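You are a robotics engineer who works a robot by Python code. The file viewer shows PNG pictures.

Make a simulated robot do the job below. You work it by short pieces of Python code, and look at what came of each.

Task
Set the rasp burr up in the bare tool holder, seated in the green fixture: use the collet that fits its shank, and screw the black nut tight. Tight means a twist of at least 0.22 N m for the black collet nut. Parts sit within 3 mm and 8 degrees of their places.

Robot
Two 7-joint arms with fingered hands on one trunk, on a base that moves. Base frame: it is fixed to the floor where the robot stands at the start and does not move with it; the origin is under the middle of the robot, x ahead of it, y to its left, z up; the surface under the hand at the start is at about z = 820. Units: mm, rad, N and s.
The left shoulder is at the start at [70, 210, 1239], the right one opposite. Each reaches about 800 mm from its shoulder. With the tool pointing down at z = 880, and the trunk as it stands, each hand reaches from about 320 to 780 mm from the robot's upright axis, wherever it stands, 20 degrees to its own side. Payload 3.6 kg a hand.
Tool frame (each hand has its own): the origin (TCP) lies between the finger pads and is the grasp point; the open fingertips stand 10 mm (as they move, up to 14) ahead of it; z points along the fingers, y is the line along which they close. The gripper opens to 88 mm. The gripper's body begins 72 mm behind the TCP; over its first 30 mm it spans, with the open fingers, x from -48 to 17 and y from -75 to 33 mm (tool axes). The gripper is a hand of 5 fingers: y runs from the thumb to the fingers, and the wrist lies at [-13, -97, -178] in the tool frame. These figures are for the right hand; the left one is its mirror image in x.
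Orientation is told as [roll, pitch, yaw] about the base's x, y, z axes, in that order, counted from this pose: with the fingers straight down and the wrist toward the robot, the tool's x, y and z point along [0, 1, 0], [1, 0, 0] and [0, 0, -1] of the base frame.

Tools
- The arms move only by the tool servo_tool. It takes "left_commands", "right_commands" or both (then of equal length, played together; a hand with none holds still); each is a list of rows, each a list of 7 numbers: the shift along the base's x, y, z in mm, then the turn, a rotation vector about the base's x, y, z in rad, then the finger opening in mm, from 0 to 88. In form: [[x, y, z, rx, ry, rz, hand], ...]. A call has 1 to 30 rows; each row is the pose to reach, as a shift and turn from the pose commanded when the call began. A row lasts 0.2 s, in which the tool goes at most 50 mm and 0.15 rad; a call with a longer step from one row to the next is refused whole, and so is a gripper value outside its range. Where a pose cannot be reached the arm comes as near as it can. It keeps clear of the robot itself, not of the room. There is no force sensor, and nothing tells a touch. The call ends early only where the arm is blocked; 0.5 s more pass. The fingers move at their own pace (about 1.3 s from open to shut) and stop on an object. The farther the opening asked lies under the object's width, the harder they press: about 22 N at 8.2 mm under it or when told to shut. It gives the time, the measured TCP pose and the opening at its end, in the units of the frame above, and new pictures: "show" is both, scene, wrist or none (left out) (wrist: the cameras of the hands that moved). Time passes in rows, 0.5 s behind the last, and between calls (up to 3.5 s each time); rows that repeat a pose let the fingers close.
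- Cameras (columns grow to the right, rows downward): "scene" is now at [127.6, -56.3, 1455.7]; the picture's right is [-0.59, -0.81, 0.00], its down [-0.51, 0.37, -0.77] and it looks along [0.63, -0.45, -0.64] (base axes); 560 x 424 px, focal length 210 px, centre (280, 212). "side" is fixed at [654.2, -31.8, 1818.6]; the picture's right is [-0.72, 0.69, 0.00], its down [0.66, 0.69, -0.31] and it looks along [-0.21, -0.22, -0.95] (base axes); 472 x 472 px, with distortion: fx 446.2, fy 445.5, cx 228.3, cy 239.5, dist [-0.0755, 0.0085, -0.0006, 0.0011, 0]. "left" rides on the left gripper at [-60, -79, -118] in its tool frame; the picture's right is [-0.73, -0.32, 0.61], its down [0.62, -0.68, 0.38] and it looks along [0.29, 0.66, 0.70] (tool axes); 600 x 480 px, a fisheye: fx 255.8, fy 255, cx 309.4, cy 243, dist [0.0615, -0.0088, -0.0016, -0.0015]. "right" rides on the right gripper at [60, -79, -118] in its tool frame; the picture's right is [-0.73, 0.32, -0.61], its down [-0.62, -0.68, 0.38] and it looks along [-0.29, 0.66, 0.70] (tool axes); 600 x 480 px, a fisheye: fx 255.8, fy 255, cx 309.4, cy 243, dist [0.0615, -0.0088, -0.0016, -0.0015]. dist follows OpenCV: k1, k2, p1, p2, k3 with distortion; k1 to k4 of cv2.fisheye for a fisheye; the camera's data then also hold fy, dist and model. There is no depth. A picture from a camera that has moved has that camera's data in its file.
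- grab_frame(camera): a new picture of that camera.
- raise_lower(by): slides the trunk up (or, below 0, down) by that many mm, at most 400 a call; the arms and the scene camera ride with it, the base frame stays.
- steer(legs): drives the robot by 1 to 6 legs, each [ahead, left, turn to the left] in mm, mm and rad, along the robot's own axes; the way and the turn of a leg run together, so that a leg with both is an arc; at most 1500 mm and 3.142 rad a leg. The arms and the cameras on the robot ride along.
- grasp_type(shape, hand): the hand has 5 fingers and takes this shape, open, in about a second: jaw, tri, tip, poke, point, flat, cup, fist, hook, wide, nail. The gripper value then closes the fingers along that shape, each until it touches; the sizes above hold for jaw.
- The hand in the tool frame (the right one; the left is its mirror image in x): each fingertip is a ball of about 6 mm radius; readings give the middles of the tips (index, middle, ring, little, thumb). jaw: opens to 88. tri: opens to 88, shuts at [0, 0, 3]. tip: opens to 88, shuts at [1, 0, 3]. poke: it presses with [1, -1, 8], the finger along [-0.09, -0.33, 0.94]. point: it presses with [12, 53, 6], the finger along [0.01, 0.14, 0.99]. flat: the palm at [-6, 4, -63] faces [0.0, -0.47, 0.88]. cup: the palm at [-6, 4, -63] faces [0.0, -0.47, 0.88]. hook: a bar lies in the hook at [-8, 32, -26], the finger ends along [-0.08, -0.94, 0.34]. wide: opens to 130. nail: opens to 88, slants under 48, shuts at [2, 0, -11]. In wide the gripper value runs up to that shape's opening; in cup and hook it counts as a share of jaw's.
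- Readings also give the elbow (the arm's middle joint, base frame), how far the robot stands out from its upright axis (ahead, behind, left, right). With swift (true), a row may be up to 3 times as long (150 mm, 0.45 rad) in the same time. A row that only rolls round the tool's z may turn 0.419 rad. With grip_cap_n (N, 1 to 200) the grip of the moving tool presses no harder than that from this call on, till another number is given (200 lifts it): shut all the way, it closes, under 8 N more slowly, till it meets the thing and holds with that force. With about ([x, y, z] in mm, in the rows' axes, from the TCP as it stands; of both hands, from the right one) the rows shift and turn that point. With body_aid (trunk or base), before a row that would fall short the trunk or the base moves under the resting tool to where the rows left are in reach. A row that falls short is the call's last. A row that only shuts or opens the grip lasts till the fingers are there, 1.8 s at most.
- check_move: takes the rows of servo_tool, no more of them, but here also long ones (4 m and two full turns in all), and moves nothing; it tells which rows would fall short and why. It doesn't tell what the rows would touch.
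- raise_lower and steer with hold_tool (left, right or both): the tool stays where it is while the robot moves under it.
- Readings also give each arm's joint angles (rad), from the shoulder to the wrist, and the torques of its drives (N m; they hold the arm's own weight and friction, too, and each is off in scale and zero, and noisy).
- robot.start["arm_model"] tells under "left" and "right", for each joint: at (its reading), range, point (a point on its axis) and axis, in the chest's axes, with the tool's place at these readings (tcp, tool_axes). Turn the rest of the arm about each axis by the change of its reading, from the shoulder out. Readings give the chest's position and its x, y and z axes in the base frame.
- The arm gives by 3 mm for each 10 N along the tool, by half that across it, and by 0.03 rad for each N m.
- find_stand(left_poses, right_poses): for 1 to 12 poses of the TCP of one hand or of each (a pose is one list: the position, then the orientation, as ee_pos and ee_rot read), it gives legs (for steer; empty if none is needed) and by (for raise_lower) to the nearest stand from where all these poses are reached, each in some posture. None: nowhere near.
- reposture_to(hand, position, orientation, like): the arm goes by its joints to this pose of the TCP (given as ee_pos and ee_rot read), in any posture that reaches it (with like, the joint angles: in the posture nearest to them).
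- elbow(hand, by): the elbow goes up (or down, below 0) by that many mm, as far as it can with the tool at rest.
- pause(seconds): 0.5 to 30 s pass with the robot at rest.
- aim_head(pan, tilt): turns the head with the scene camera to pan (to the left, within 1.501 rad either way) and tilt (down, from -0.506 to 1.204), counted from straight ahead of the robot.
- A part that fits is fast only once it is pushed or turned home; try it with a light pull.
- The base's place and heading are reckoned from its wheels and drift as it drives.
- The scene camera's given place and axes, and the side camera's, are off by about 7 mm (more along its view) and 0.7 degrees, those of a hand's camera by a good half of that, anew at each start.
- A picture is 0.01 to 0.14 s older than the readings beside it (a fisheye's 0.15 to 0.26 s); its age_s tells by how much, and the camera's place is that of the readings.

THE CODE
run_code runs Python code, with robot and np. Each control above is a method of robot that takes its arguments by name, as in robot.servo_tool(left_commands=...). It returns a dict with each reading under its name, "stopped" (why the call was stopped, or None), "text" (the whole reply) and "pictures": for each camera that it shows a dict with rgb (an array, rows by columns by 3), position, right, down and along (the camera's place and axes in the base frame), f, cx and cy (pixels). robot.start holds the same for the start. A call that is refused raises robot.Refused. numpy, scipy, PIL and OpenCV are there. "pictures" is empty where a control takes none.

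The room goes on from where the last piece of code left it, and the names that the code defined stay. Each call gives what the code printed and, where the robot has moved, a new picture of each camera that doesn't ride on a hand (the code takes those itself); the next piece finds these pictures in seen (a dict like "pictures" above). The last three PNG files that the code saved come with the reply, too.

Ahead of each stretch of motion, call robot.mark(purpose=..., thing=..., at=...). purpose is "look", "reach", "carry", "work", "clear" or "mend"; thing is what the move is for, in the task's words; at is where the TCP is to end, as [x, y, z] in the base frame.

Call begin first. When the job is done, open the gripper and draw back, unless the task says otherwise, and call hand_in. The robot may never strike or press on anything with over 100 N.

Request:
begin()

```text
The code runs in /workdir/runs/start0.
clock: 0.0
left_ee_pos: [581.3, -51.6, 1191.8]
left_ee_rot: [0.0, 0.003, 0.001]
left_grip_width: 87.9
left_shape: jaw
left_fingertips: [[-4.6, 49.5, 2.5], [8.7, 49.9, 2.9], [23.7, 50.0, 0.6], [36.0, 48.1, -16.2], [-0.5, -50.0, 0.5]]
left_joint angles: [1.929, 0.15, -1.639, 1.386, 1.309, -1.412, 1.267]
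left_joint torques: [15.85, 2.07, 5.15, -0.87, -0.47, 0.08, 0.03]
left_elbow: [361.7, 227.9, 1345.2]
right_ee_pos: [389.5, -436.3, 1107.0]
right_ee_rot: [0.002, 0.002, -0.001]
right_grip_width: 87.9
right_shape: jaw
right_fingertips: [[5.6, 48.7, 2.1], [-9.5, 50.6, 4.2], [-23.0, 50.4, 0.1], [-36.0, 48.0, -16.8], [0.0, -49.3, 0.7]]
right_joint angles: [0.557, 2.124, -0.728, 2.189, 1.677, -0.614, 0.368]
right_joint torques: [2.93, 8.97, 5.23, -1.66, -0.08, 0.44, -0.05]
right_elbow: [11.6, -482.5, 1374.0]
trunk travel left (down, up): [-775.0, 165.0]
robot x, y, heading: [1.3, 1.4, -0.002]
stands out: [645.0, 267.0, 287.0, 552.0]
chest position: [2.1, -1.6, 1238.1]
chest axes: [[1.0, 0.0, -0.0022], [0.0, 1.0, 0.0017], [0.0022, -0.0017, 1.0]]
head pan, tilt: [-0.627, 0.686]
at 0 s; pictures: scene, side
```

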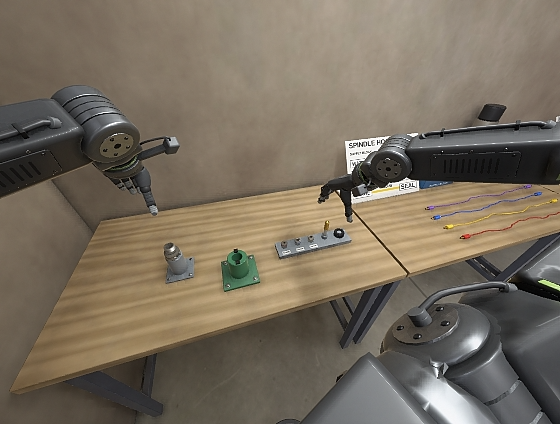

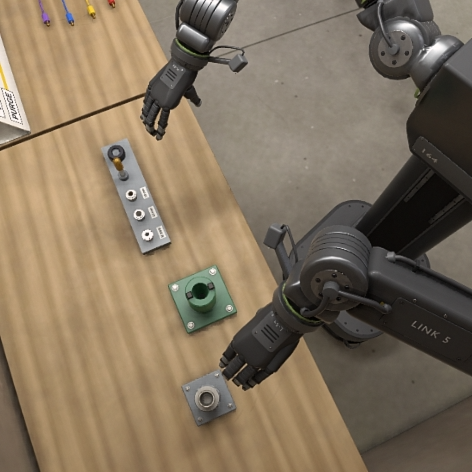

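```python
import cv2, json
from PIL import Image
print(robot.start.keys())
for k,v in robot.start['pictures'].items():
    print(k,{a:(b if a!='rgb' else b.shape) for a,b in v.items()})
def crop(p,box,s,name):
    im=p['rgb'] if isinstance(p,dict) else p
    x0,y0,x1,y1=box
    c=cv2.resize(np.ascontiguousarray(im[y0:y1,x0:x1]),None,fx=s,fy=s,interpolation=cv2.INTER_CUBIC)
    Image.fromarray(c).save(name)
P=robot.start['pictures']
crop(P['scene'],(150,200,370,310),5,'a.png')
crop(P['side'],(80,130,260,440),4,'b.png')
print(json.dumps(robot.start['arm_model'],default=str))
```

```text
dict_keys(['stopped', 'text', 'clock', 'left_ee_pos', 'left_ee_rot', 'left_grip_width', 'left_shape', 'left_fingertips', 'left_joint angles', 'left_joint torques', 'left_elbow', 'right_ee_pos', 'right_ee_rot', 'right_grip_width', 'right_shape', 'right_fingertips', 'right_joint angles', 'right_joint torques', 'right_elbow', 'trunk travel left (down, up)', 'robot x, y, heading', 'stands out', 'chest position', 'chest axes', 'head pan, tilt', 'pictures', 'arm_model'])
scene {'position': array([ 127.6,  -56.3, 1455.7]), 'right': array([-0.5868, -0.8098,  0.    ]), 'down': array([-0.5143,  0.3727, -0.7724]), 'along': array([ 0.6254, -0.4532, -0.6352]), 'f': 209.6, 'cx': 280.0, 'cy': 212.0, 'age_s': 0.043, 'rgb': (424, 560, 3)}
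right {'position': array([ 311.5, -376.7, 1225.2]), 'right': array([ 0.3231, -0.7258,  0.6073]), 'down': array([-0.6811, -0.6239, -0.3832]), 'along': array([ 0.657 , -0.2899, -0.6959]), 'f': 255.8, 'cx': 309.4, 'cy': 243.0, 'fy': 255.0, 'dist': array([ 0.0615, -0.0088, -0.0016, -0.0015]), 'model': 'fisheye', 'age_s': 0.175, 'rgb': (480, 600, 3)}
left {'position': array([ 502.7, -110.9, 1308.1]), 'right': array([-0.3224, -0.7265, -0.6067]), 'down': array([-0.681 ,  0.6232, -0.3844]), 'along': array([ 0.6574,  0.2893, -0.6958]), 'f': 255.8, 'cx': 309.4, 'cy': 243.0, 'fy': 255.0, 'dist': array([ 0.0615, -0.0088, -0.0016, -0.0015]), 'model': 'fisheye', 'age_s': 0.245, 'rgb': (480, 600, 3)}
side {'position': array([ 654.2,  -31.8, 1818.6]), 'right': array([-0.7224,  0.6914,  0.    ]), 'down': array([ 0.6577,  0.6872, -0.3085]), 'along': array([-0.2133, -0.2229, -0.9512]), 'f': 446.2, 'cx': 228.3, 'cy': 239.5, 'fy': 445.5, 'dist': array([-0.0755,  0.0085, -0.0006,  0.0011,  0.    ]), 'model': 'radial', 'age_s': 0.058, 'rgb': (472, 472, 3)}
{"left": {"at": [1.92946, 0.1501, -1.63974, 1.38527, 1.3083, -1.4118, 1.26746], "range": [[-1.15192, 2.96706], [-0.40143, 2.56563], [-2.56563, 2.56563], [0.03491, 2.51327], [-2.86234, 2.86234], [-1.41372, 1.41372], [-3.00197, 3.00197]], "point": [[67.2, 144.4, 0.1], [67.2, 212.3, -0.1], [152.4, 226.2, 32.0], [355.8, 229.7, 106.7], [412.3, 151.5, 121.8], [478.0, -35.0, 132.6], [511.2, -35.1, 88.7]], "axis": [[0.0, -1.0, 0.0017], [-0.353, 0.0016, 0.9356], [-0.9251, -0.1502, -0.3488], [0.3426, 0.0665, -0.9371], [-0.3317, 0.9418, -0.0545], [-0.76, -0.301, -0.5761], [-0.6044, 0.0013, 0.7967]], "slides": [false, false, false, false, false, false, false], "tcp": [575.5, -47.9, -44.9], "tool_axes": [[-0.0011, 1.0, -0.0025], [1.0, 0.0011, 0.0032], [0.0032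, -0.0025, -1.0]]}, "right": {"at": [0.55624, 2.12354, -0.72728, 2.18777, 1.67691, -0.61418, 0.36861], "range": [[-1.15192, 2.96706], [-0.40143, 2.56563], [-2.56563, 2.56563], [0.03491, 2.51327], [-2.86234, 2.86234], [-1.41372, 1.41372], [-3.00197, 3.00197]], "point": [[67.2, -140.3, 0.5], [67.2, -208.2, 0.6], [41.6, -286.5, 41.7], [9.1, -479.3, 135.2], [104.1, -486.0, 114.0], [286.7, -445.0, 49.3], [320.0, -445.1, 5.5]], "axis": [[0.0, -1.0, 0.0017], [-0.8481, -0.0009, -0.5299], [-0.2782, -0.8504, 0.4466], [0.227, 0.3936, 0.8908], [0.9222, 0.2072, -0.3265], [0.2873, -0.9323, 0.2198], [0.6045, -0.0015, -0.7966]], "slides": [false, false, false, false, false, false, false], "tcp": [384.2, -432.7, -128.2], "tool_axes": [[-0.0002, 1.0, -0.002], [1.0, 0.0002, 0.0034], [0.0034, -0.002, -1.0]]}}
at 0 s; pictures: a.png, b.png
```

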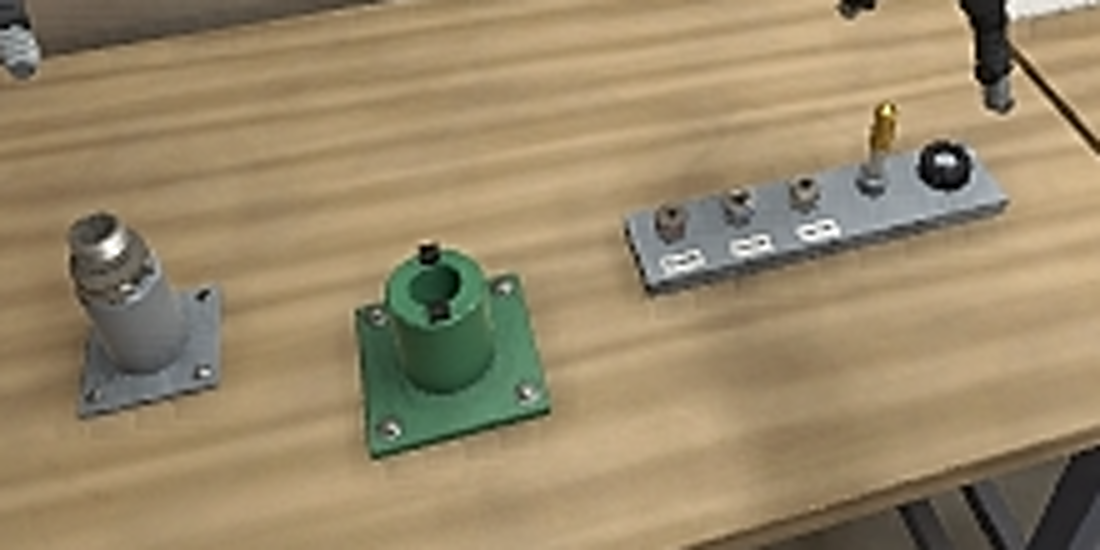

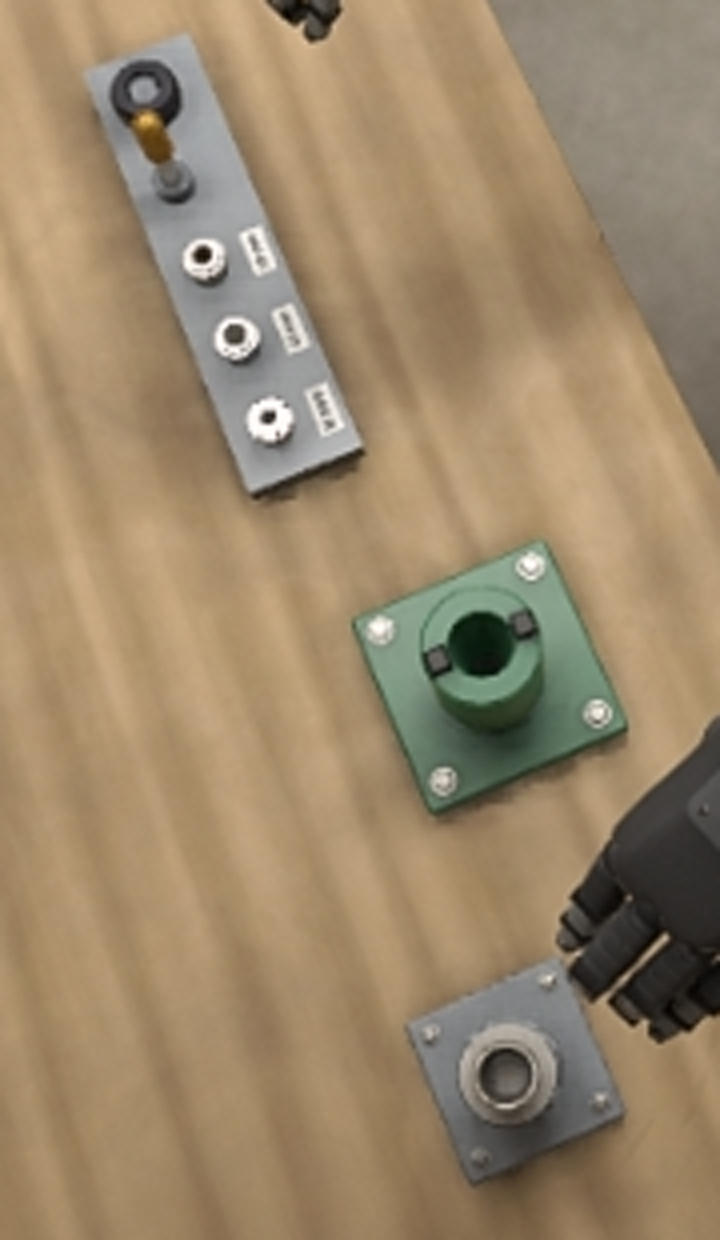

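```python
def ray(p,u,v):
    fx=p['f']; fy=p.get('fy',fx)
    K=np.array([[fx,0,p['cx']],[0,fy,p['cy']],[0,0,1.]])
    pt=np.array([[[u,v]]],float)
    m=p.get('model')
    if m=='fisheye': n=cv2.fisheye.undistortPoints(pt,K,np.array(p['dist'],float))[0,0]
    elif m=='radial': n=cv2.undistortPoints(pt,K,np.array(p['dist'],float))[0,0]
    else: n=np.array([(u-p['cx'])/fx,(v-p['cy'])/fy])
    d=n[0]*np.array(p['right'])+n[1]*np.array(p['down'])+np.array(p['along'])
    return np.array(p['position'],float),d/np.linalg.norm(d)
def proj(p,X):
    X=np.atleast_2d(np.array(X,float))-p['position']
    c=np.stack([X@p['right'],X@p['down'],X@p['along']],1)
    fx=p['f']; fy=p.get('fy',fx)
    K=np.array([[fx,0,p['cx']],[0,fy,p['cy']],[0,0,1.]])
    m=p.get('model')
    if m=='fisheye': r=cv2.fisheye.projectPoints(c[:,None,:],np.zeros(3),np.zeros(3),K,np.array(p['dist'],float))[0][:,0]
    elif m=='radial': r=cv2.projectPoints(c[:,None,:],np.zeros(3),np.zeros(3),K,np.array(p['dist'],float))[0][:,0]
    else: r=np.stack([c[:,0]/c[:,2]*fx+p['cx'],c[:,1]/c[:,2]*fy+p['cy']],1)
    return r
def onz(p,u,v,z):
    o,d=ray(p,u,v); return o+d*(z-o[2])/d[2]
def tri(obs):
    A=np.zeros((3,3));b=np.zeros(3);rs=[]
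    for p,u,v in obs:
        o,d=ray(p,u,v);M=np.eye(3)-np.outer(d,d);A+=M;b+=M@o;rs.append((o,d))
    X=np.linalg.solve(A,b)
    return X.round(1),[round(float(np.linalg.norm(np.cross(X-o,d))),1) for o,d in rs]
np.set_printoptions(suppress=True,precision=3,linewidth=150)
sc=lambda x,y:(P['scene'],150+(x+.5)/5-.5,200+(y+.5)/5-.5)
si=lambda x,y:(P['side'],80+(x+.5)/4-.5,130+(y+.5)/4-.5)
for n,a,b in [('holder top',(96,232),(507,1075)),('fix top',(435,287),(480,642)),('key far',(428,250),(438,660)),('key near',(441,308),(523,624)),
 ('c1',(670,212),(269,418)),('c2',(738,197),(236,337)),('c3',(805,185),(203,257)),('burr tip',(886,104),(147,120)),('burr base',(872,180),(174,180)),('nut',(945,160),(145,90)),
 ('fb1',(390,430),(597,713)),('fb2',(527,392),(530,566)),('fb3',(504,287),(380,629)),('fb4',(377,317),(443,781)),('sb1',(204,372),(547,980)),('sb2',(93,397),(600,1102)),('sb3',(204,295),(430,1032))]:
    print(n,tri([sc(*a),si(*b)]))
crop(P['scene'],(335,125,455,205),8,'a.png')
crop(P['right'],(0,0,600,480),2,'b.png')
crop(P['left'],(0,0,600,480),2,'c.png')
```

```text
holder top (array([703.2, -35.6, 942.9]), [4.2, 4.2])
fix top (array([ 569. , -203.3,  900.6]), [4.5, 4.5])
key far (array([ 592. , -210.3,  910.5]), [3.6, 3.6])
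key near (array([ 546.8, -195.5,  906.4]), [2.8, 2.8])
c1 (array([ 564.3, -392.8,  854.8]), [2.8, 2.8])
c2 (array([ 545.8, -444.7,  854.5]), [2.2, 2.2])
c3 (array([ 527. , -498.7,  851.1]), [2.4, 2.4])
burr tip (array([ 505.5, -551.5,  924.4]), [1.2, 1.2])
burr base (array([ 506. , -554.9,  840.6]), [3.0, 3.0])
nut (array([ 481.3, -610.9,  850.1]), [2.1, 2.1])
fb1 (array([ 541.5, -144. ,  821.8]), [3.9, 3.9])
fb2 (array([ 511.2, -231.8,  824.3]), [3.4, 3.4])
fb3 (array([ 598. , -263.4,  825.7]), [3.4, 3.4])
fb4 (array([ 629.7, -175.2,  824.4]), [3.8, 3.8])
sb1 (array([661. , -57.9, 819.9]), [4.0, 4.0])
sb2 (array([683.5,   8.5, 822.5]), [5.4, 5.4])
sb3 (array([724.8, -80.2, 823.7]), [5.0, 5.0])
at 0 s; pictures: a.png, b.png, c.png
```

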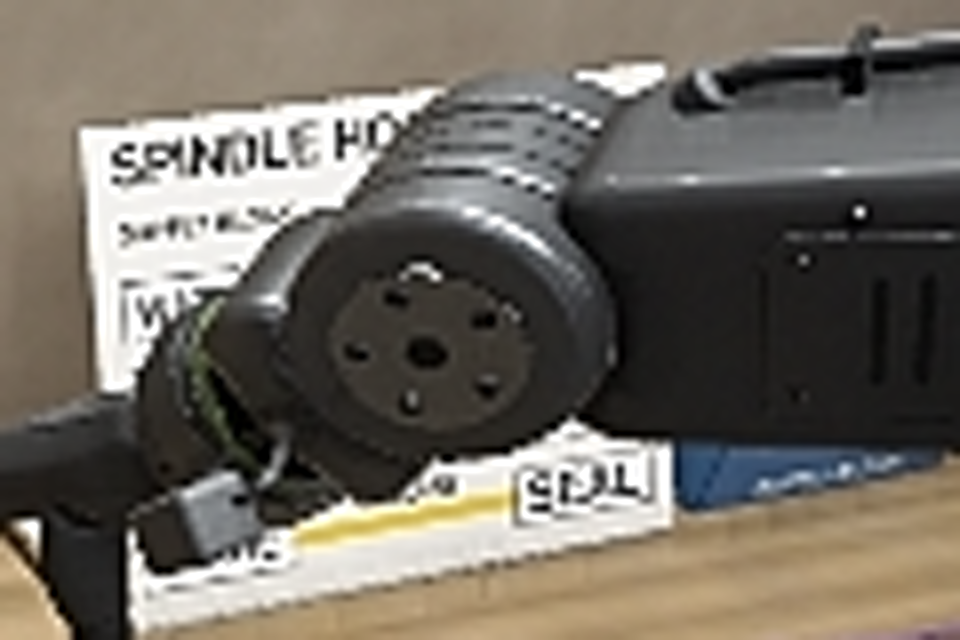

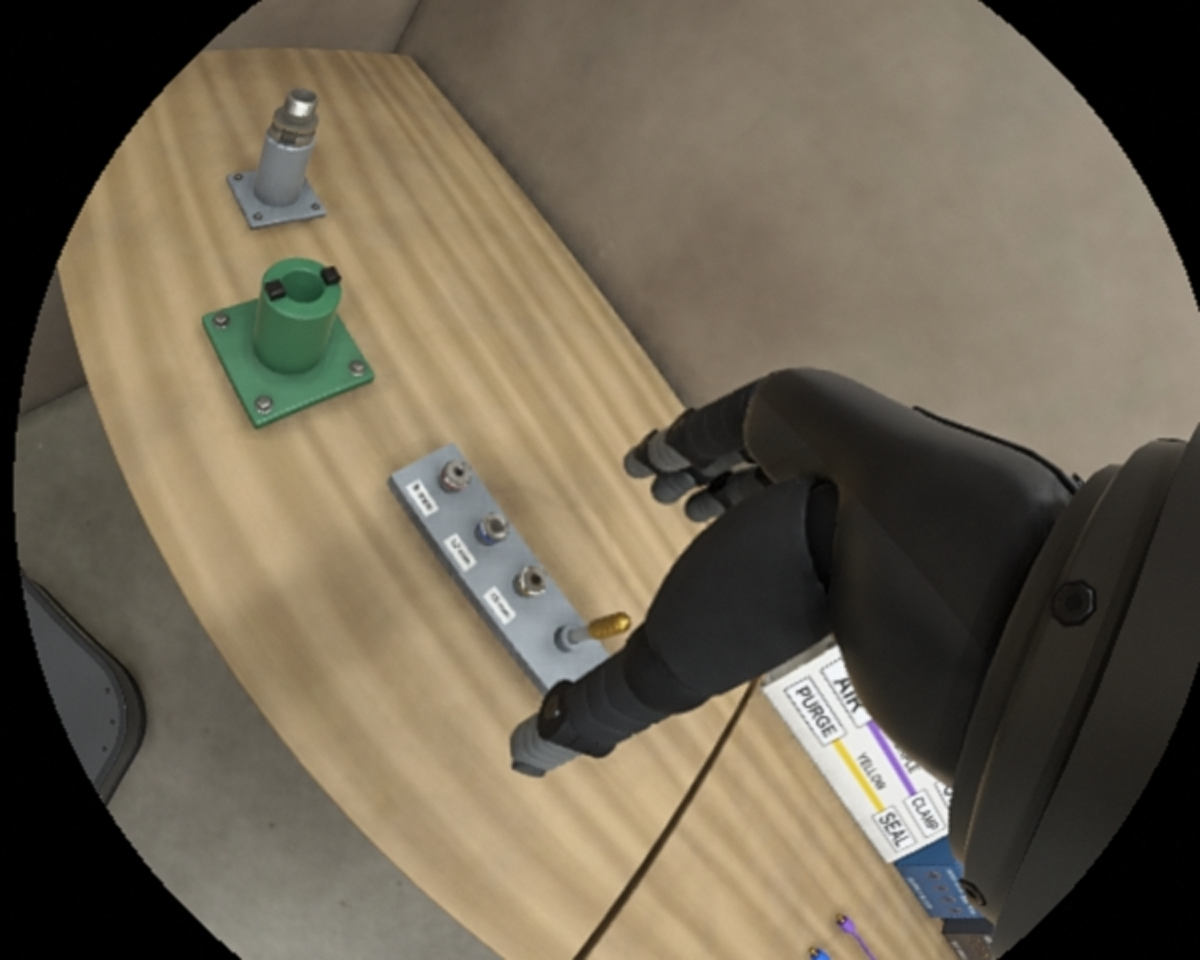

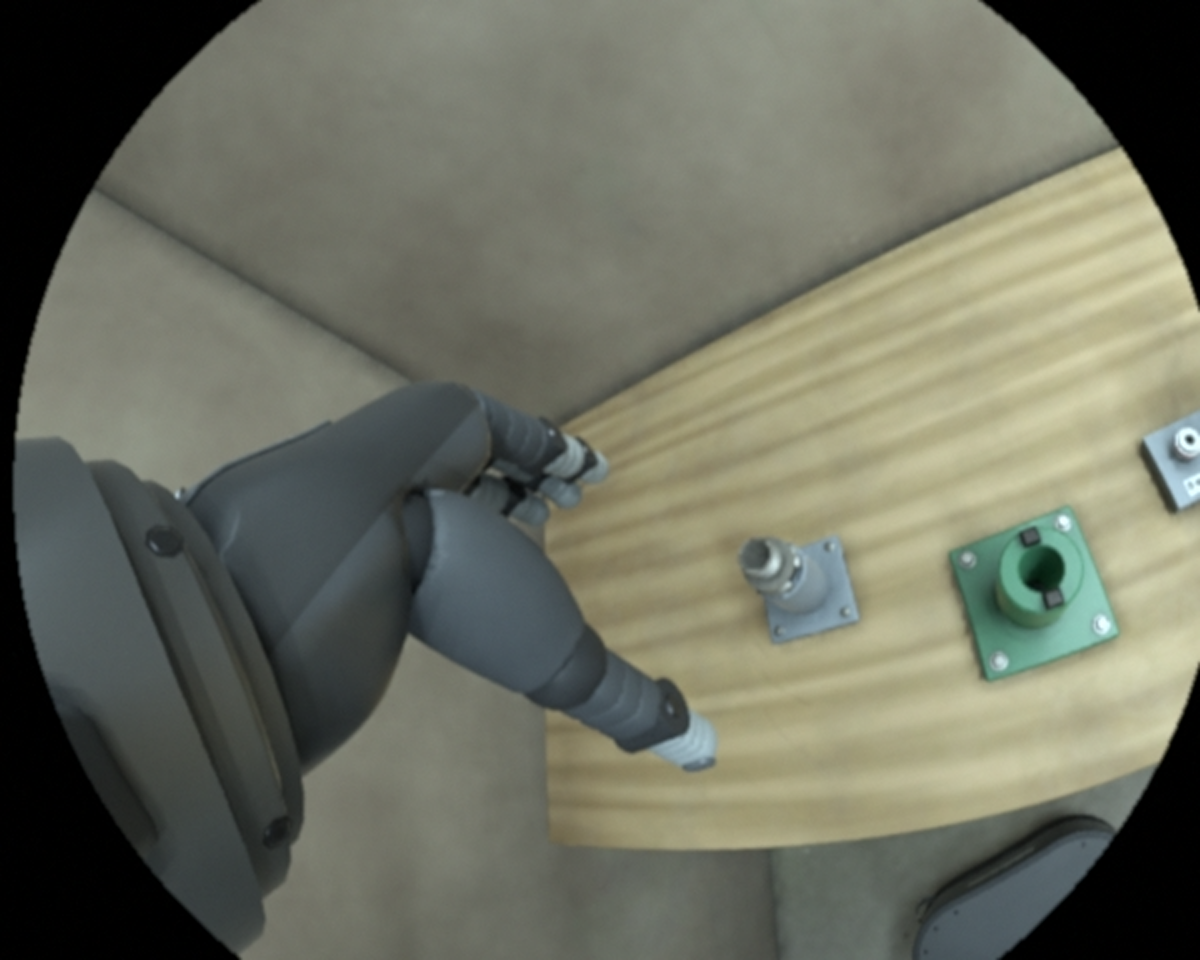

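```python
crop(P['right'],(95,35,195,220),6,'a.png')
crop(P['right'],(190,215,325,350),8,'b.png')
crop(P['left'],(360,245,570,345),6,'c.png')
```

```text
at 0 s; pictures: a.png, b.png, c.png
```

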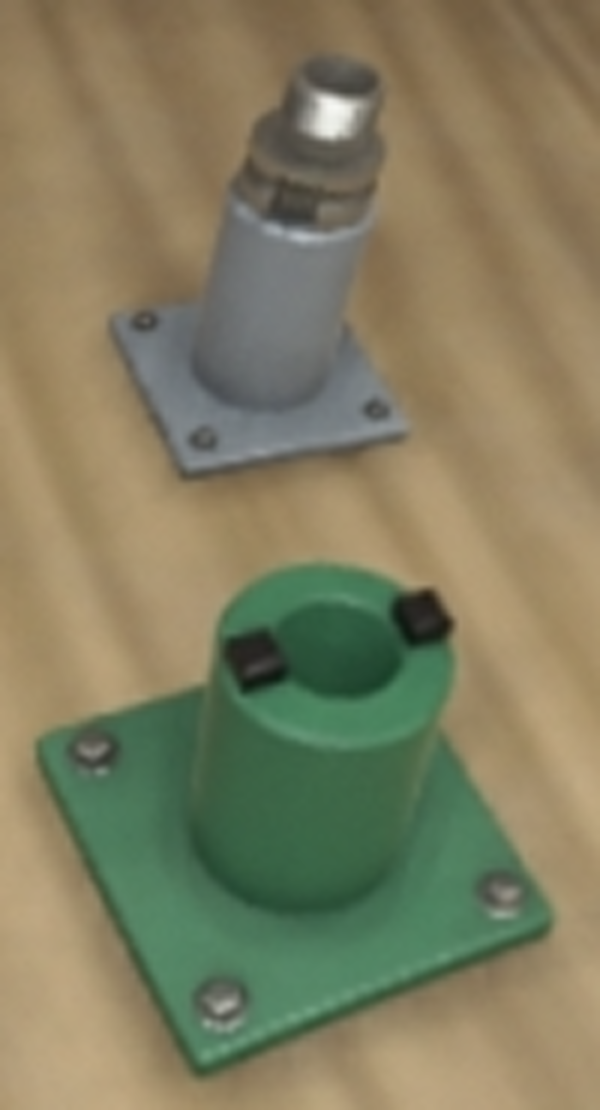

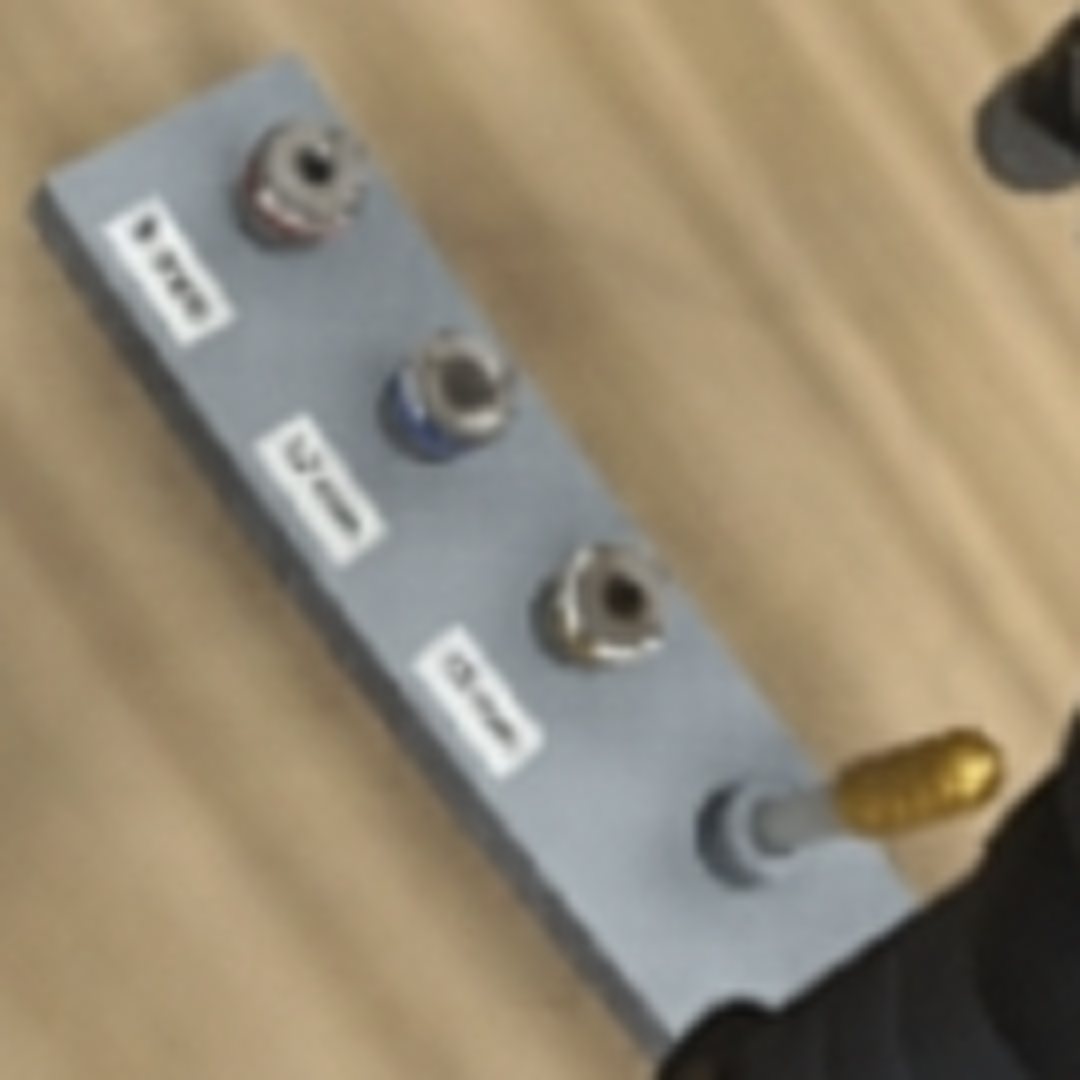

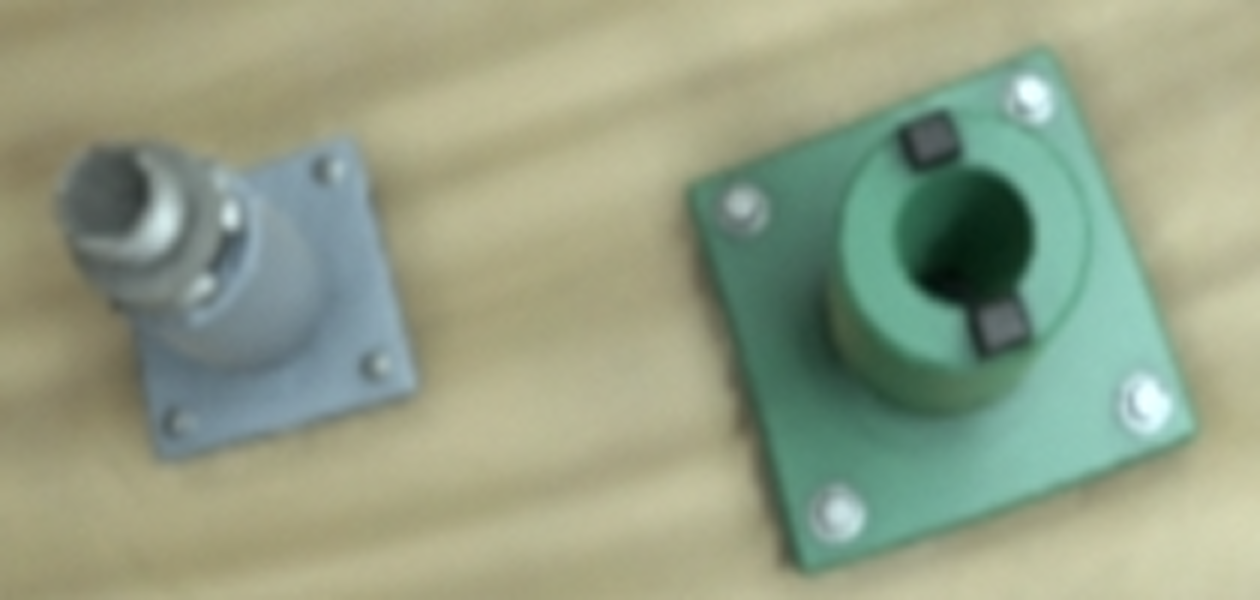

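```python
from scipy.spatial.transform import Rotation as Ro
from scipy.optimize import least_squares
R0=np.array([[0,1,0],[1,0,0],[0,0,-1.]]).T
def Rtool(rpy): return Ro.from_euler('xyz',rpy).as_matrix()@R0
def pk(p,box,s): return lambda x,y:(box[0]+(x+.5)/s-.5,box[1]+(y+.5)/s-.5)
PICS={'sc0':('scene',P['scene']),'si0':('side',P['side']),'r0':('right',P['right']),'l0':('left',P['left'])}
OBS=[]
def add(pic,box,s,d):
    for n,(x,y) in d.items(): OBS.append((pic,n,box[0]+(x+.5)/s-.5,box[1]+(y+.5)/s-.5))
add('sc0',(150,200),5,dict(htop=(96,232),ftop=(435,287),kf=(428,249),kn=(441,305),c1=(670,211),c2=(738,196),c3=(805,185),nut=(945,158),fb1=(390,428),fb2=(527,390),fb3=(504,286),fb4=(377,316),sb1=(204,371),sb2=(93,396),sb3=(204,294),L1=(683,260),L2=(751,245),L3=(818,231)))
add('si0',(80,130),4,dict(htop=(507,1075),ftop=(480,643),kf=(438,660),kn=(523,624),c1=(269,417),c2=(236,336),c3=(203,256),nut=(145,89),fb1=(597,713),fb2=(530,566),fb3=(380,629),fb4=(443,781),sb1=(547,980),sb2=(600,1102),sb3=(430,1032),sb4=(480,1158),L1=(324,410),L2=(290,329),L3=(257,251)))
add('r0',(95,35),6,dict(htop=(338,76),ftop=(338,649),kf=(424,611),kn=(253,652),fb1=(92,749),fb2=(220,998),fb3=(502,890),sb1=(203,437),sb2=(144,318),sb3=(376,408)))
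add('r0',(190,215),8,dict(c1=(314,168),c2=(467,384),c3=(622,598),L1=(170,272),L2=(322,489),L3=(479,702)))
add('l0',(360,245),6,dict(htop=(105,190),ftop=(964,234),kf=(930,137),kn=(1000,322),fb1=(836,513),fb2=(1143,402),fb3=(1029,97),fb4=(742,207),sb1=(375,364),sb2=(177,423),sb3=(329,168)))
def corr(p,c,e=None):
    q=dict(p); M=np.stack([p['right'],p['down'],p['along']],1)
    U,_,Vt=np.linalg.svd(M); M=U@Vt
    pos=p['position']+M@c[:3]; M2=M@Ro.from_rotvec(c[3:]).as_matrix()
    if e is not None:
        pos=pos+e[:3]; M2=Ro.from_rotvec(e[3:]).as_matrix()@M2
    q['position']=pos;q['right'],q['down'],q['along']=M2.T
    return q
def fproj(p,X):
    X=np.atleast_2d(np.array(X,float))-p['position']
    x,y,z=X@p['right'],X@p['down'],X@p['along']
    m=p.get('model');fx=p['f'];fy=p.get('fy',fx)
    if m=='fisheye':
        r=np.hypot(x,y)+1e-12;t=np.arctan2(r,z);k=p['dist'];t2=t*t
        td=t*(1+t2*(k[0]+t2*(k[1]+t2*(k[2]+t2*k[3]))));a,b=x/r*td,y/r*td
    else:
        a,b=x/z,y/z
        if m=='radial':
            k1,k2,p1,p2,k3=p['dist'];r2=a*a+b*b;f=1+r2*(k1+r2*(k2+r2*k3))
            a,b=a*f+2*p1*a*b+p2*(r2+2*a*a),b*f+p1*(r2+2*b*b)+2*p2*a*b
    return np.stack([a*fx+p['cx'],b*fy+p['cy']],1)
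CAMS=['scene','side','left','right']
def BA(verbose=True,sp=0.5,sr=0.0015):
    global CC,PT,EE
    names=sorted({o[1] for o in OBS}); pics=list(PICS)
    names=[n for n in names if sum(o[1]==n for o in OBS)>1]
    X0=np.array([tri([(PICS[o[0]][1],o[2],o[3]) for o in OBS if o[1]==n])[0] for n in names])
    by={k:[o for o in OBS if o[0]==k and o[1] in names] for k in pics}
    idx={k:[names.index(o[1]) for o in by[k]] for k in pics}; uv={k:np.array([o[2:4] for o in by[k]]) for k in pics}
    sg={'scene':[4,4,7,.007,.007,.007],'side':[4,4,7,.007,.007,.007],'left':[2.2,2.2,3.5,.004,.004,.004],'right':[2.2,2.2,3.5,.004,.004,.004]}
    S=np.array([sg[c] for c in CAMS]); se=np.array([sp]*3+[sr]*3)
    def un(x): return x[:24].reshape(4,6)*S,x[24:24+6*len(pics)].reshape(-1,6)*se,x[24+6*len(pics):].reshape(-1,3)
    def res(x):
        c,e,X=un(x); r=[x[:24+6*len(pics)]]
        for i,k in enumerate(pics):
            if len(idx[k]): r.append(((fproj(corr(PICS[k][1],c[CAMS.index(PICS[k][0])],e[i]),X[idx[k]])-uv[k])/0.35).ravel())
        return np.concatenate(r)
    s=least_squares(res,np.r_[np.zeros(24+6*len(pics)),X0.ravel()],loss='soft_l1',f_scale=2)
    c,e,X=un(s.x); CC=dict(zip(CAMS,c)); EE=dict(zip(pics,e)); PT=dict(zip(names,X))
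    cov=np.linalg.inv(s.jac.T@s.jac); sd=np.sqrt(np.diag(cov))
    if verbose:
        for i,k in enumerate(CAMS): print(k,CC[k][:3].round(1),(CC[k][3:]*1000).round(1),'sd',(sd[6*i:6*i+3]*S[i,:3]).round(1))
        for i,n in enumerate(names): print(n,PT[n].round(1),sd[24+6*len(pics)+3*i:][:3].round(1))
        for k in pics:
            if len(idx[k]):
                d=fproj(cp(k),X[idx[k]])-uv[k]; print(k,'rms',np.sqrt((d**2).mean()).round(2),'e',EE[k][:3].round(1),(EE[k][3:]*1000).round(1),[(o[1],dd.round(1).tolist()) for o,dd in zip(by[k],d) if np.abs(dd).max()>0.8])
def cp(k): return corr(PICS[k][1],CC[PICS[k][0]],EE.get(k))
BA()
```

```text
scene [ 3.4  0.  -1.3] [-1.4  8.6  0.5] sd [3.1 3.  3.4]
side [ 0.5 -1.1  0.4] [ 8.1  8.4 -5.7] sd [3.2 3.3 5. ]
left [-0.7  1.1 -0.3] [ 0.1 -3.  -1.6] sd [1.9 1.8 2.5]
right [ 0.6 -0.8  3.7] [-1.8  2.9  2.3] sd [1.8 2.  2.6]
L1 [ 522.6 -384.   839.1] [2.9 2.4 5. ]
L2 [ 504.1 -435.9  839.3] [2.9 2.7 5.2]
L3 [ 485.7 -487.8  839. ] [2.9 3.1 5.4]
c1 [ 551.1 -394.   861.1] [3.  2.5 4.8]
c2 [ 532.9 -445.8  860.8] [3.  2.8 4.9]
c3 [ 514.5 -497.9  859.8] [3.  3.1 5.1]
fb1 [ 528.7 -146.6  834.9] [2.8 2.2 4.8]
fb2 [ 498.4 -232.9  835.9] [2.6 2.1 4.8]
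fb3 [ 584.6 -264.1  836. ] [3.1 2.1 4.8]
fb4 [ 615.9 -177.8  833.3] [3.2 2.2 5.4]
ftop [ 557.2 -205.5  908. ] [2.8 2.  4.1]
htop [690.8 -39.5 949.7] [3.5 2.5 4.1]
kf [ 579.7 -213.1  915. ] [2.8 2.  4.1]
kn [ 534.7 -197.1  915.2] [2.6 2.  4. ]
nut [ 469.1 -609.6  858.9] [3.  4.2 5.7]
sb1 [646.8 -61.1 830.4] [3.4 2.5 5.1]
sb2 [669.2   3.5 830.9] [3.6 2.9 5.2]
sb3 [710.2 -84.1 830.9] [3.9 2.5 5.2]
sc0 rms 0.23 e [-0. -0.  0.] [-0.1  0.2 -0.3] []
si0 rms 0.11 e [-0. -0.  0.] [0.  0.5 0.1] []
r0 rms 0.11 e [ 0.1 -0.  -0. ] [-0.1 -0.2 -0.5] []
l0 rms 0.14 e [-0.   0.1  0. ] [ 0.1 -0.3  0.3] []
at 0 s; pictures: none, as the robot has not moved
```

```python
def oncyl(p,u,v,c,r):
    o,d=ray(p,u,v); a=d[:2]@d[:2]; oc=o[:2]-np.array(c[:2]); b=oc@d[:2]; cc=oc@oc-r*r
    D=b*b-a*cc
    if D<0: return None
    X=o+d*(-b-np.sqrt(D))/a
    return round(np.degrees(np.arctan2(X[1]-c[1],X[0]-c[0])),1),round(X[2],1)
H=PT['htop']
f=pk(None,(95,35),6)
for q in [(272,190),(318,198),(270,214),(316,222),(294,205)]: print('r',q,oncyl(cp('r0'),*f(*q),H,23))
f=pk(None,(360,245),6)
for q in [(240,232),(215,283),(228,258)]: print('l',q,oncyl(cp('l0'),*f(*q),H,23))
k=PT['kf']-PT['kn'];print('keys',np.degrees(np.arctan2(k[1],k[0])),np.linalg.norm(k))
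k=PT['fb3']-PT['fb2']+PT['fb4']-PT['fb1'];print('plate',np.degrees(np.arctan2(k[1],k[0])))
def circ(c,r,z=None,n=90):
    t=np.linspace(0,2*np.pi,n+1); return np.stack([c[0]+r*np.cos(t),c[1]+r*np.sin(t),np.full(n+1,c[2] if z is None else z)],1)
def view(p,box,s,name,curves=(),pts=(),gam=1.0):
    x0,y0,x1,y1=box; im=np.ascontiguousarray(p['rgb'][y0:y1,x0:x1])
    c=cv2.resize(im,None,fx=s,fy=s,interpolation=cv2.INTER_CUBIC)
    if gam!=1: c=(255*(c/255.)**gam).astype(np.uint8)
    cols=[(255,0,0),(0,255,0),(0,128,255),(255,255,0),(255,0,255),(0,255,255)]
    for i,C in enumerate(curves):
        uv=(fproj(p,C)-[x0,y0]+.5)*s-.5
        for q in uv: cv2.circle(c,(int(round(q[0]*8)),int(round(q[1]*8))),8,cols[i%6],-1,cv2.LINE_AA,3)
    for X in pts:
        q=((fproj(p,X)-[x0,y0]+.5)*s-.5)[0]; cv2.drawMarker(c,(int(round(q[0])),int(round(q[1]))),(255,0,0),cv2.MARKER_CROSS,9,1)
    if name: Image.fromarray(c).save(name)
    return c
def around(p,X,h):
    u,v=fproj(p,X)[0]; hh,ww=p['rgb'].shape[:2]
    x0=int(np.clip(u-h,0,ww-2*h));y0=int(np.clip(v-h,0,hh-2*h)); return (x0,y0,x0+2*h,y0+2*h)
cs=[circ(H,15,n=40),circ(H,23,H[2]-24,n=40),circ(H,23,H[2]-44,n=40)]
ims=[view(cp(k),around(cp(k),H-[0,0,25],25),12,None,cs) for k in ['r0','l0','sc0','si0']]
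Image.fromarray(np.vstack([np.hstack(ims[:2]),np.hstack(ims[2:])])).save('a.png')
ims=[view(cp(k),around(cp(k),H-[0,0,25],25),12,None) for k in ['r0','l0','sc0','si0']]
Image.fromarray(np.vstack([np.hstack(ims[:2]),np.hstack(ims[2:])])).save('b.png')
```

```text
r (272, 190) (np.float64(-164.1), np.float64(915.5))
r (318, 198) (np.float64(-125.0), np.float64(917.1))
r (270, 214) (np.float64(-160.2), np.float64(906.8))
r (316, 222) (np.float64(-120.9), np.float64(907.7))
r (294, 205) (np.float64(-142.5), np.float64(913.0))
l (240, 232) (np.float64(-126.7), np.float64(908.1))
l (215, 283) (np.float64(-167.3), np.float64(909.8))
l (228, 258) (np.float64(-148.1), np.float64(911.8))
keys -19.54214805164871 47.77754378112333
plate -19.794906819411505
at 0 s; pictures: a.png, b.png
```

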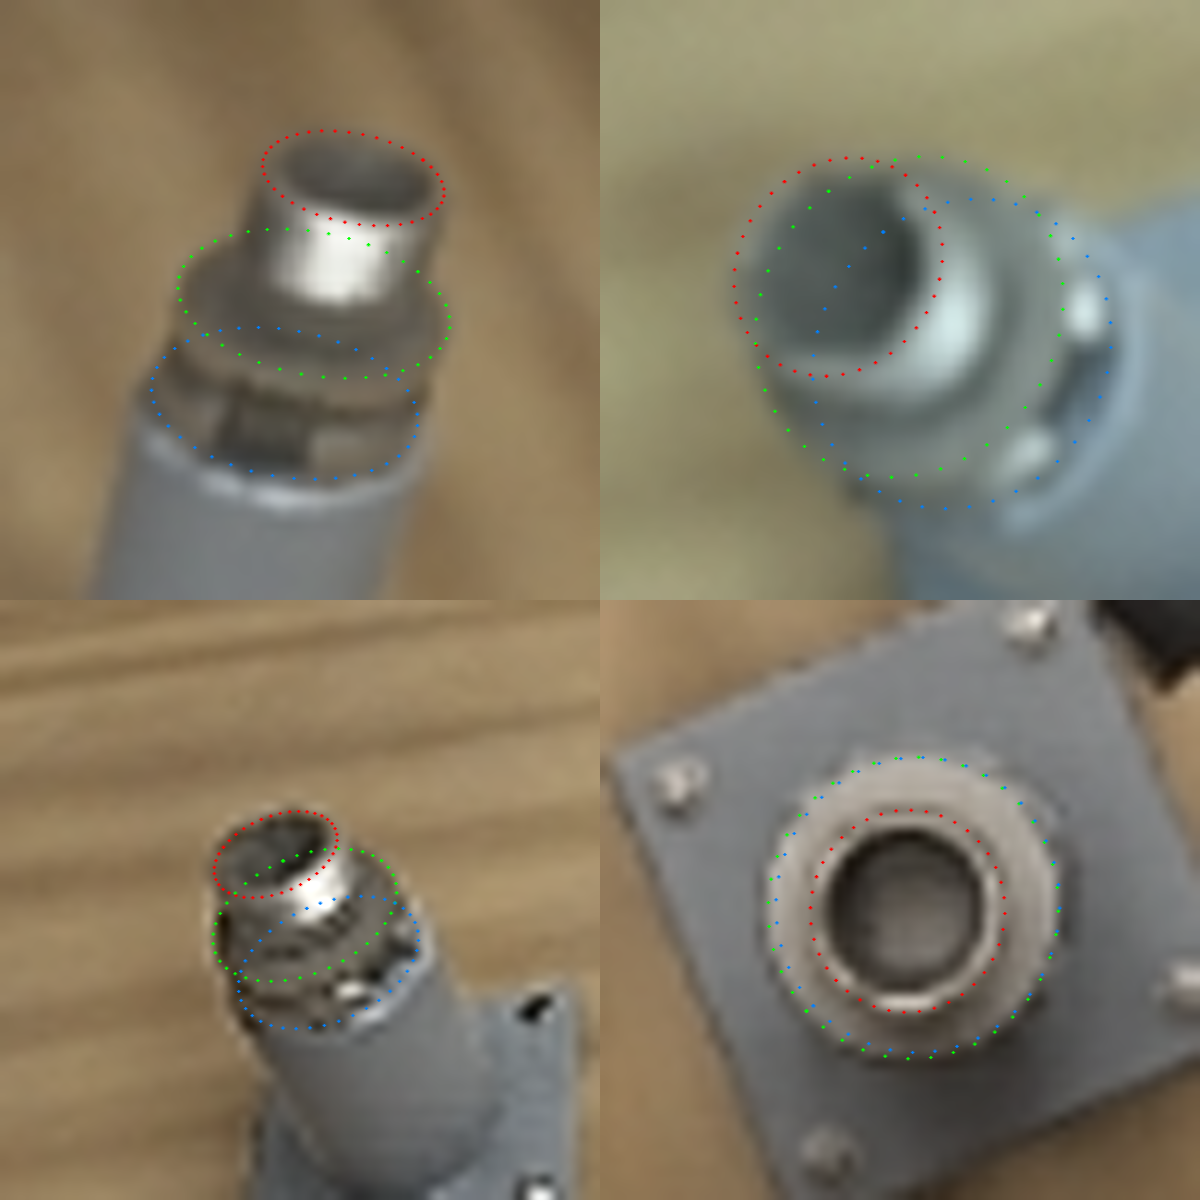

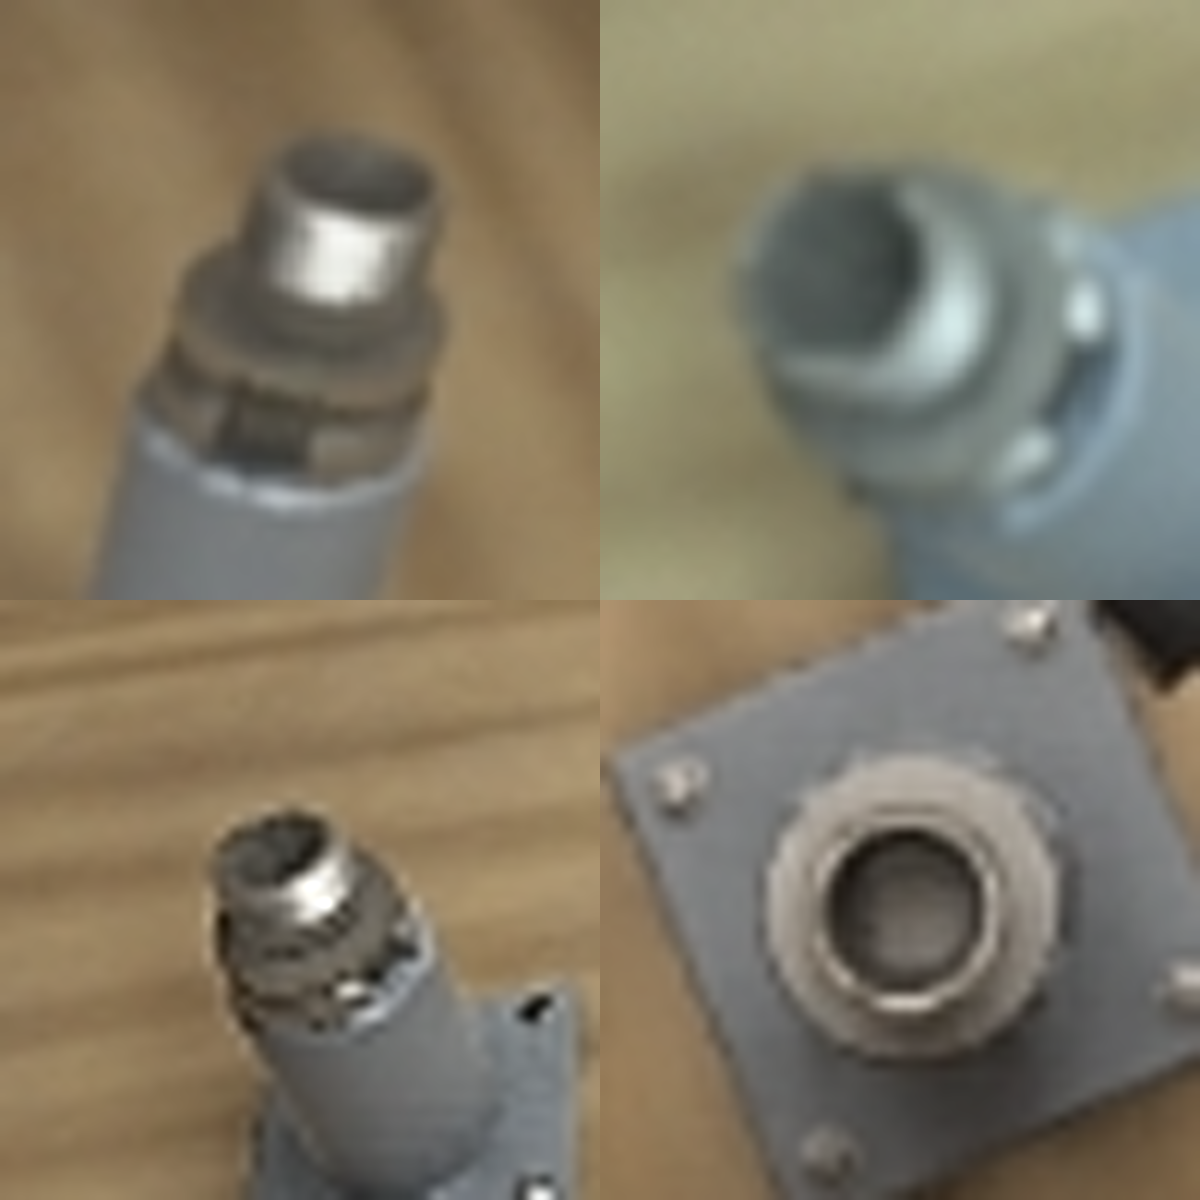

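```python
CMD={h:[np.array(robot.start[h+'_ee_pos'],float),Rtool([0,0,0]),88.] for h in('left','right')}
LAST=robot.start
def RY(yaw,roll=0,pitch=0): return Rtool([roll,pitch,np.radians(yaw)])
def path(h,wps,start=None):
    """wps: list of (pos,R,open,n); returns absolute poses"""
    p,R,g=start or CMD[h]; out=[]
    for w in wps:
        p2=p if w[0] is None else np.array(w[0],float); R2=R if w[1] is None else w[1]; g2=g if w[2] is None else w[2]; n=w[3]
        ease=len(w)>4 and w[4]
        rv=Ro.from_matrix(R2@R.T).as_rotvec()
        for i in range(1,n+1):
            t=i/n
            if ease: t=0.5*t+0.5*(3*t*t-2*t**3)
            out.append((p+(p2-p)*t,Ro.from_rotvec(rv*t).as_matrix()@R,g+(g2-g)*t))
        p,R,g=p2,R2,g2
    return out
def rows(h,poses):
    p,R,g=CMD[h]
    return [[*map(float,q-p),*map(float,Ro.from_matrix(Q@R.T).as_rotvec()),float(np.clip(gg,0,88))] for q,Q,gg in poses]
LOG=[]
def rep(r,hs=('left','right')):
    for h in hs:
        e=np.array(r[h+'_ee_pos'])-CMD[h][0]; er=Ro.from_matrix(Rtool(r[h+'_ee_rot'])@CMD[h][1].T).as_rotvec()
        print(h,r[h+'_ee_pos'],np.degrees(r[h+'_ee_rot']).round(1),'w',r[h+'_grip_width'],'err',e.round(1),(er*1000).round(0),'\n  q',r[h+'_joint angles'],'\n  tq',r[h+'_joint torques'],'\n  tips',r[h+'_fingertips'])
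    print('stopped',r['stopped'],'chest',r['chest position'],'base',r['robot x, y, heading'],'t',r['clock'])
def go(left=None,right=None,show='wrist',quiet=False,**kw):
    global LAST
    d={k:v for k,v in(('left',left),('right',right)) if v}
    n=max(len(v) for v in d.values())
    d={k:v+[v[-1]]*(n-len(v)) for k,v in d.items()}
    r=robot.servo_tool(**{k+'_commands':rows(k,v) for k,v in d.items()},show=show,**kw)
    for k,v in d.items(): CMD[k]=list(v[-1])
    LAST=r; LOG.append(({k:[np.copy(x) for x in CMD[k]] for k in CMD},r))
    if not quiet: rep(r,list(d))
    if r['stopped']: print(r['text'])
    return r
def chk(h,poses):
    r=robot.check_move(**{h+'_commands':rows(h,poses)}); print(r['text'])
F=PT['ftop']
chk('left',path('left',[([690,-40,1010],RY(0),55,3),([690,-40,940],None,55,2),([690,-40,1040],None,20,2),([557,-205,1040],RY(-55),20,5),([557,-205,940],None,20,2)]))
```

```text
every row is in reach
left fingertips at the last pose, as now bent (base frame): [[579.0, -247.0, 938.0], [591.0, -240.0, 937.0], [603.0, -232.0, 940.0], [612.0, -223.0, 956.0], [526.0, -163.0, 939.0]]
at 0 s; pictures: scene, side
```

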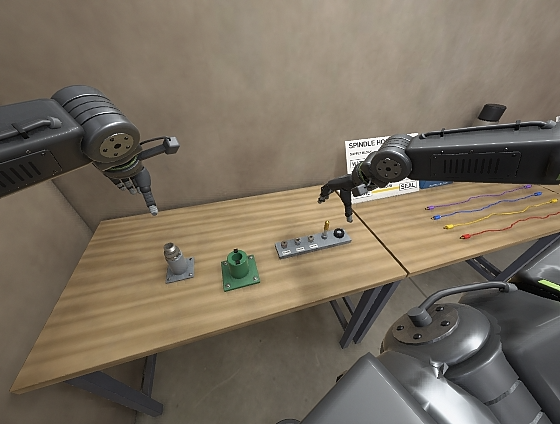

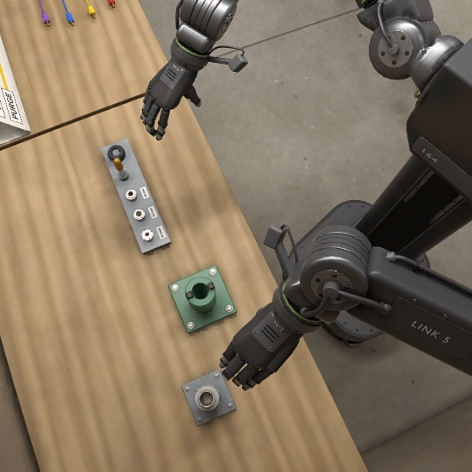

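```python
robot.mark(purpose='reach',thing='tool holder',at=[690,-41,940])
r=robot.grasp_type(shape='tri',hand='left'); rep(r,['left'])
r=go(left=path('left',[([690,-41,985],RY(0),58,8,True)]))
PICS['l1']=('left',r['pictures']['left'])
view(cp('l1'),(0,0,600,480),2,'a.png',cs)
view(cp('l1'),around(cp('l1'),H-[0,0,20],60),9,'b.png',cs);
```

```text
left [580.9, -51.7, 1192.1] [0.1 0.2 0.1] w 86.5 err [-0.4 -0.1  0.3] [2. 3. 1.] 
  q [1.93, 0.148, -1.639, 1.384, 1.309, -1.414, 1.267] 
  tq [15.9, 2.04, 5.1, -0.93, -0.48, 0.1, 0.02] 
  tips [[-6.4, 49.0, 2.2], [7.0, 50.0, 2.4], [20.3, -6.0, -41.8], [29.9, -8.0, -47.9], [-0.5, -50.0, 0.5]]
stopped None chest [2.0, -1.6, 1238.1] base [1.3, 1.4, -0.002] t 0.9
left [688.5, -41.0, 984.1] [0.1 0.2 0.1] w 59.1 err [-1.5  0.  -0.9] [2. 3. 1.] 
  q [1.524, -0.065, -1.829, 0.768, 1.159, -0.969, 1.056] 
  tq [18.64, 1.06, 3.33, -0.01, -0.42, 0.1, 0.07] 
  tips [[-6.2, 34.9, 3.0], [7.6, 35.6, 3.7], [21.2, -5.9, -46.6], [29.7, -7.3, -51.7], [0.1, -35.6, 2.7]]
stopped None chest [1.6, -2.5, 1241.3] base [1.3, 1.4, -0.002] t 3.8
at 4 s; pictures: scene, side, a.png, b.png
```

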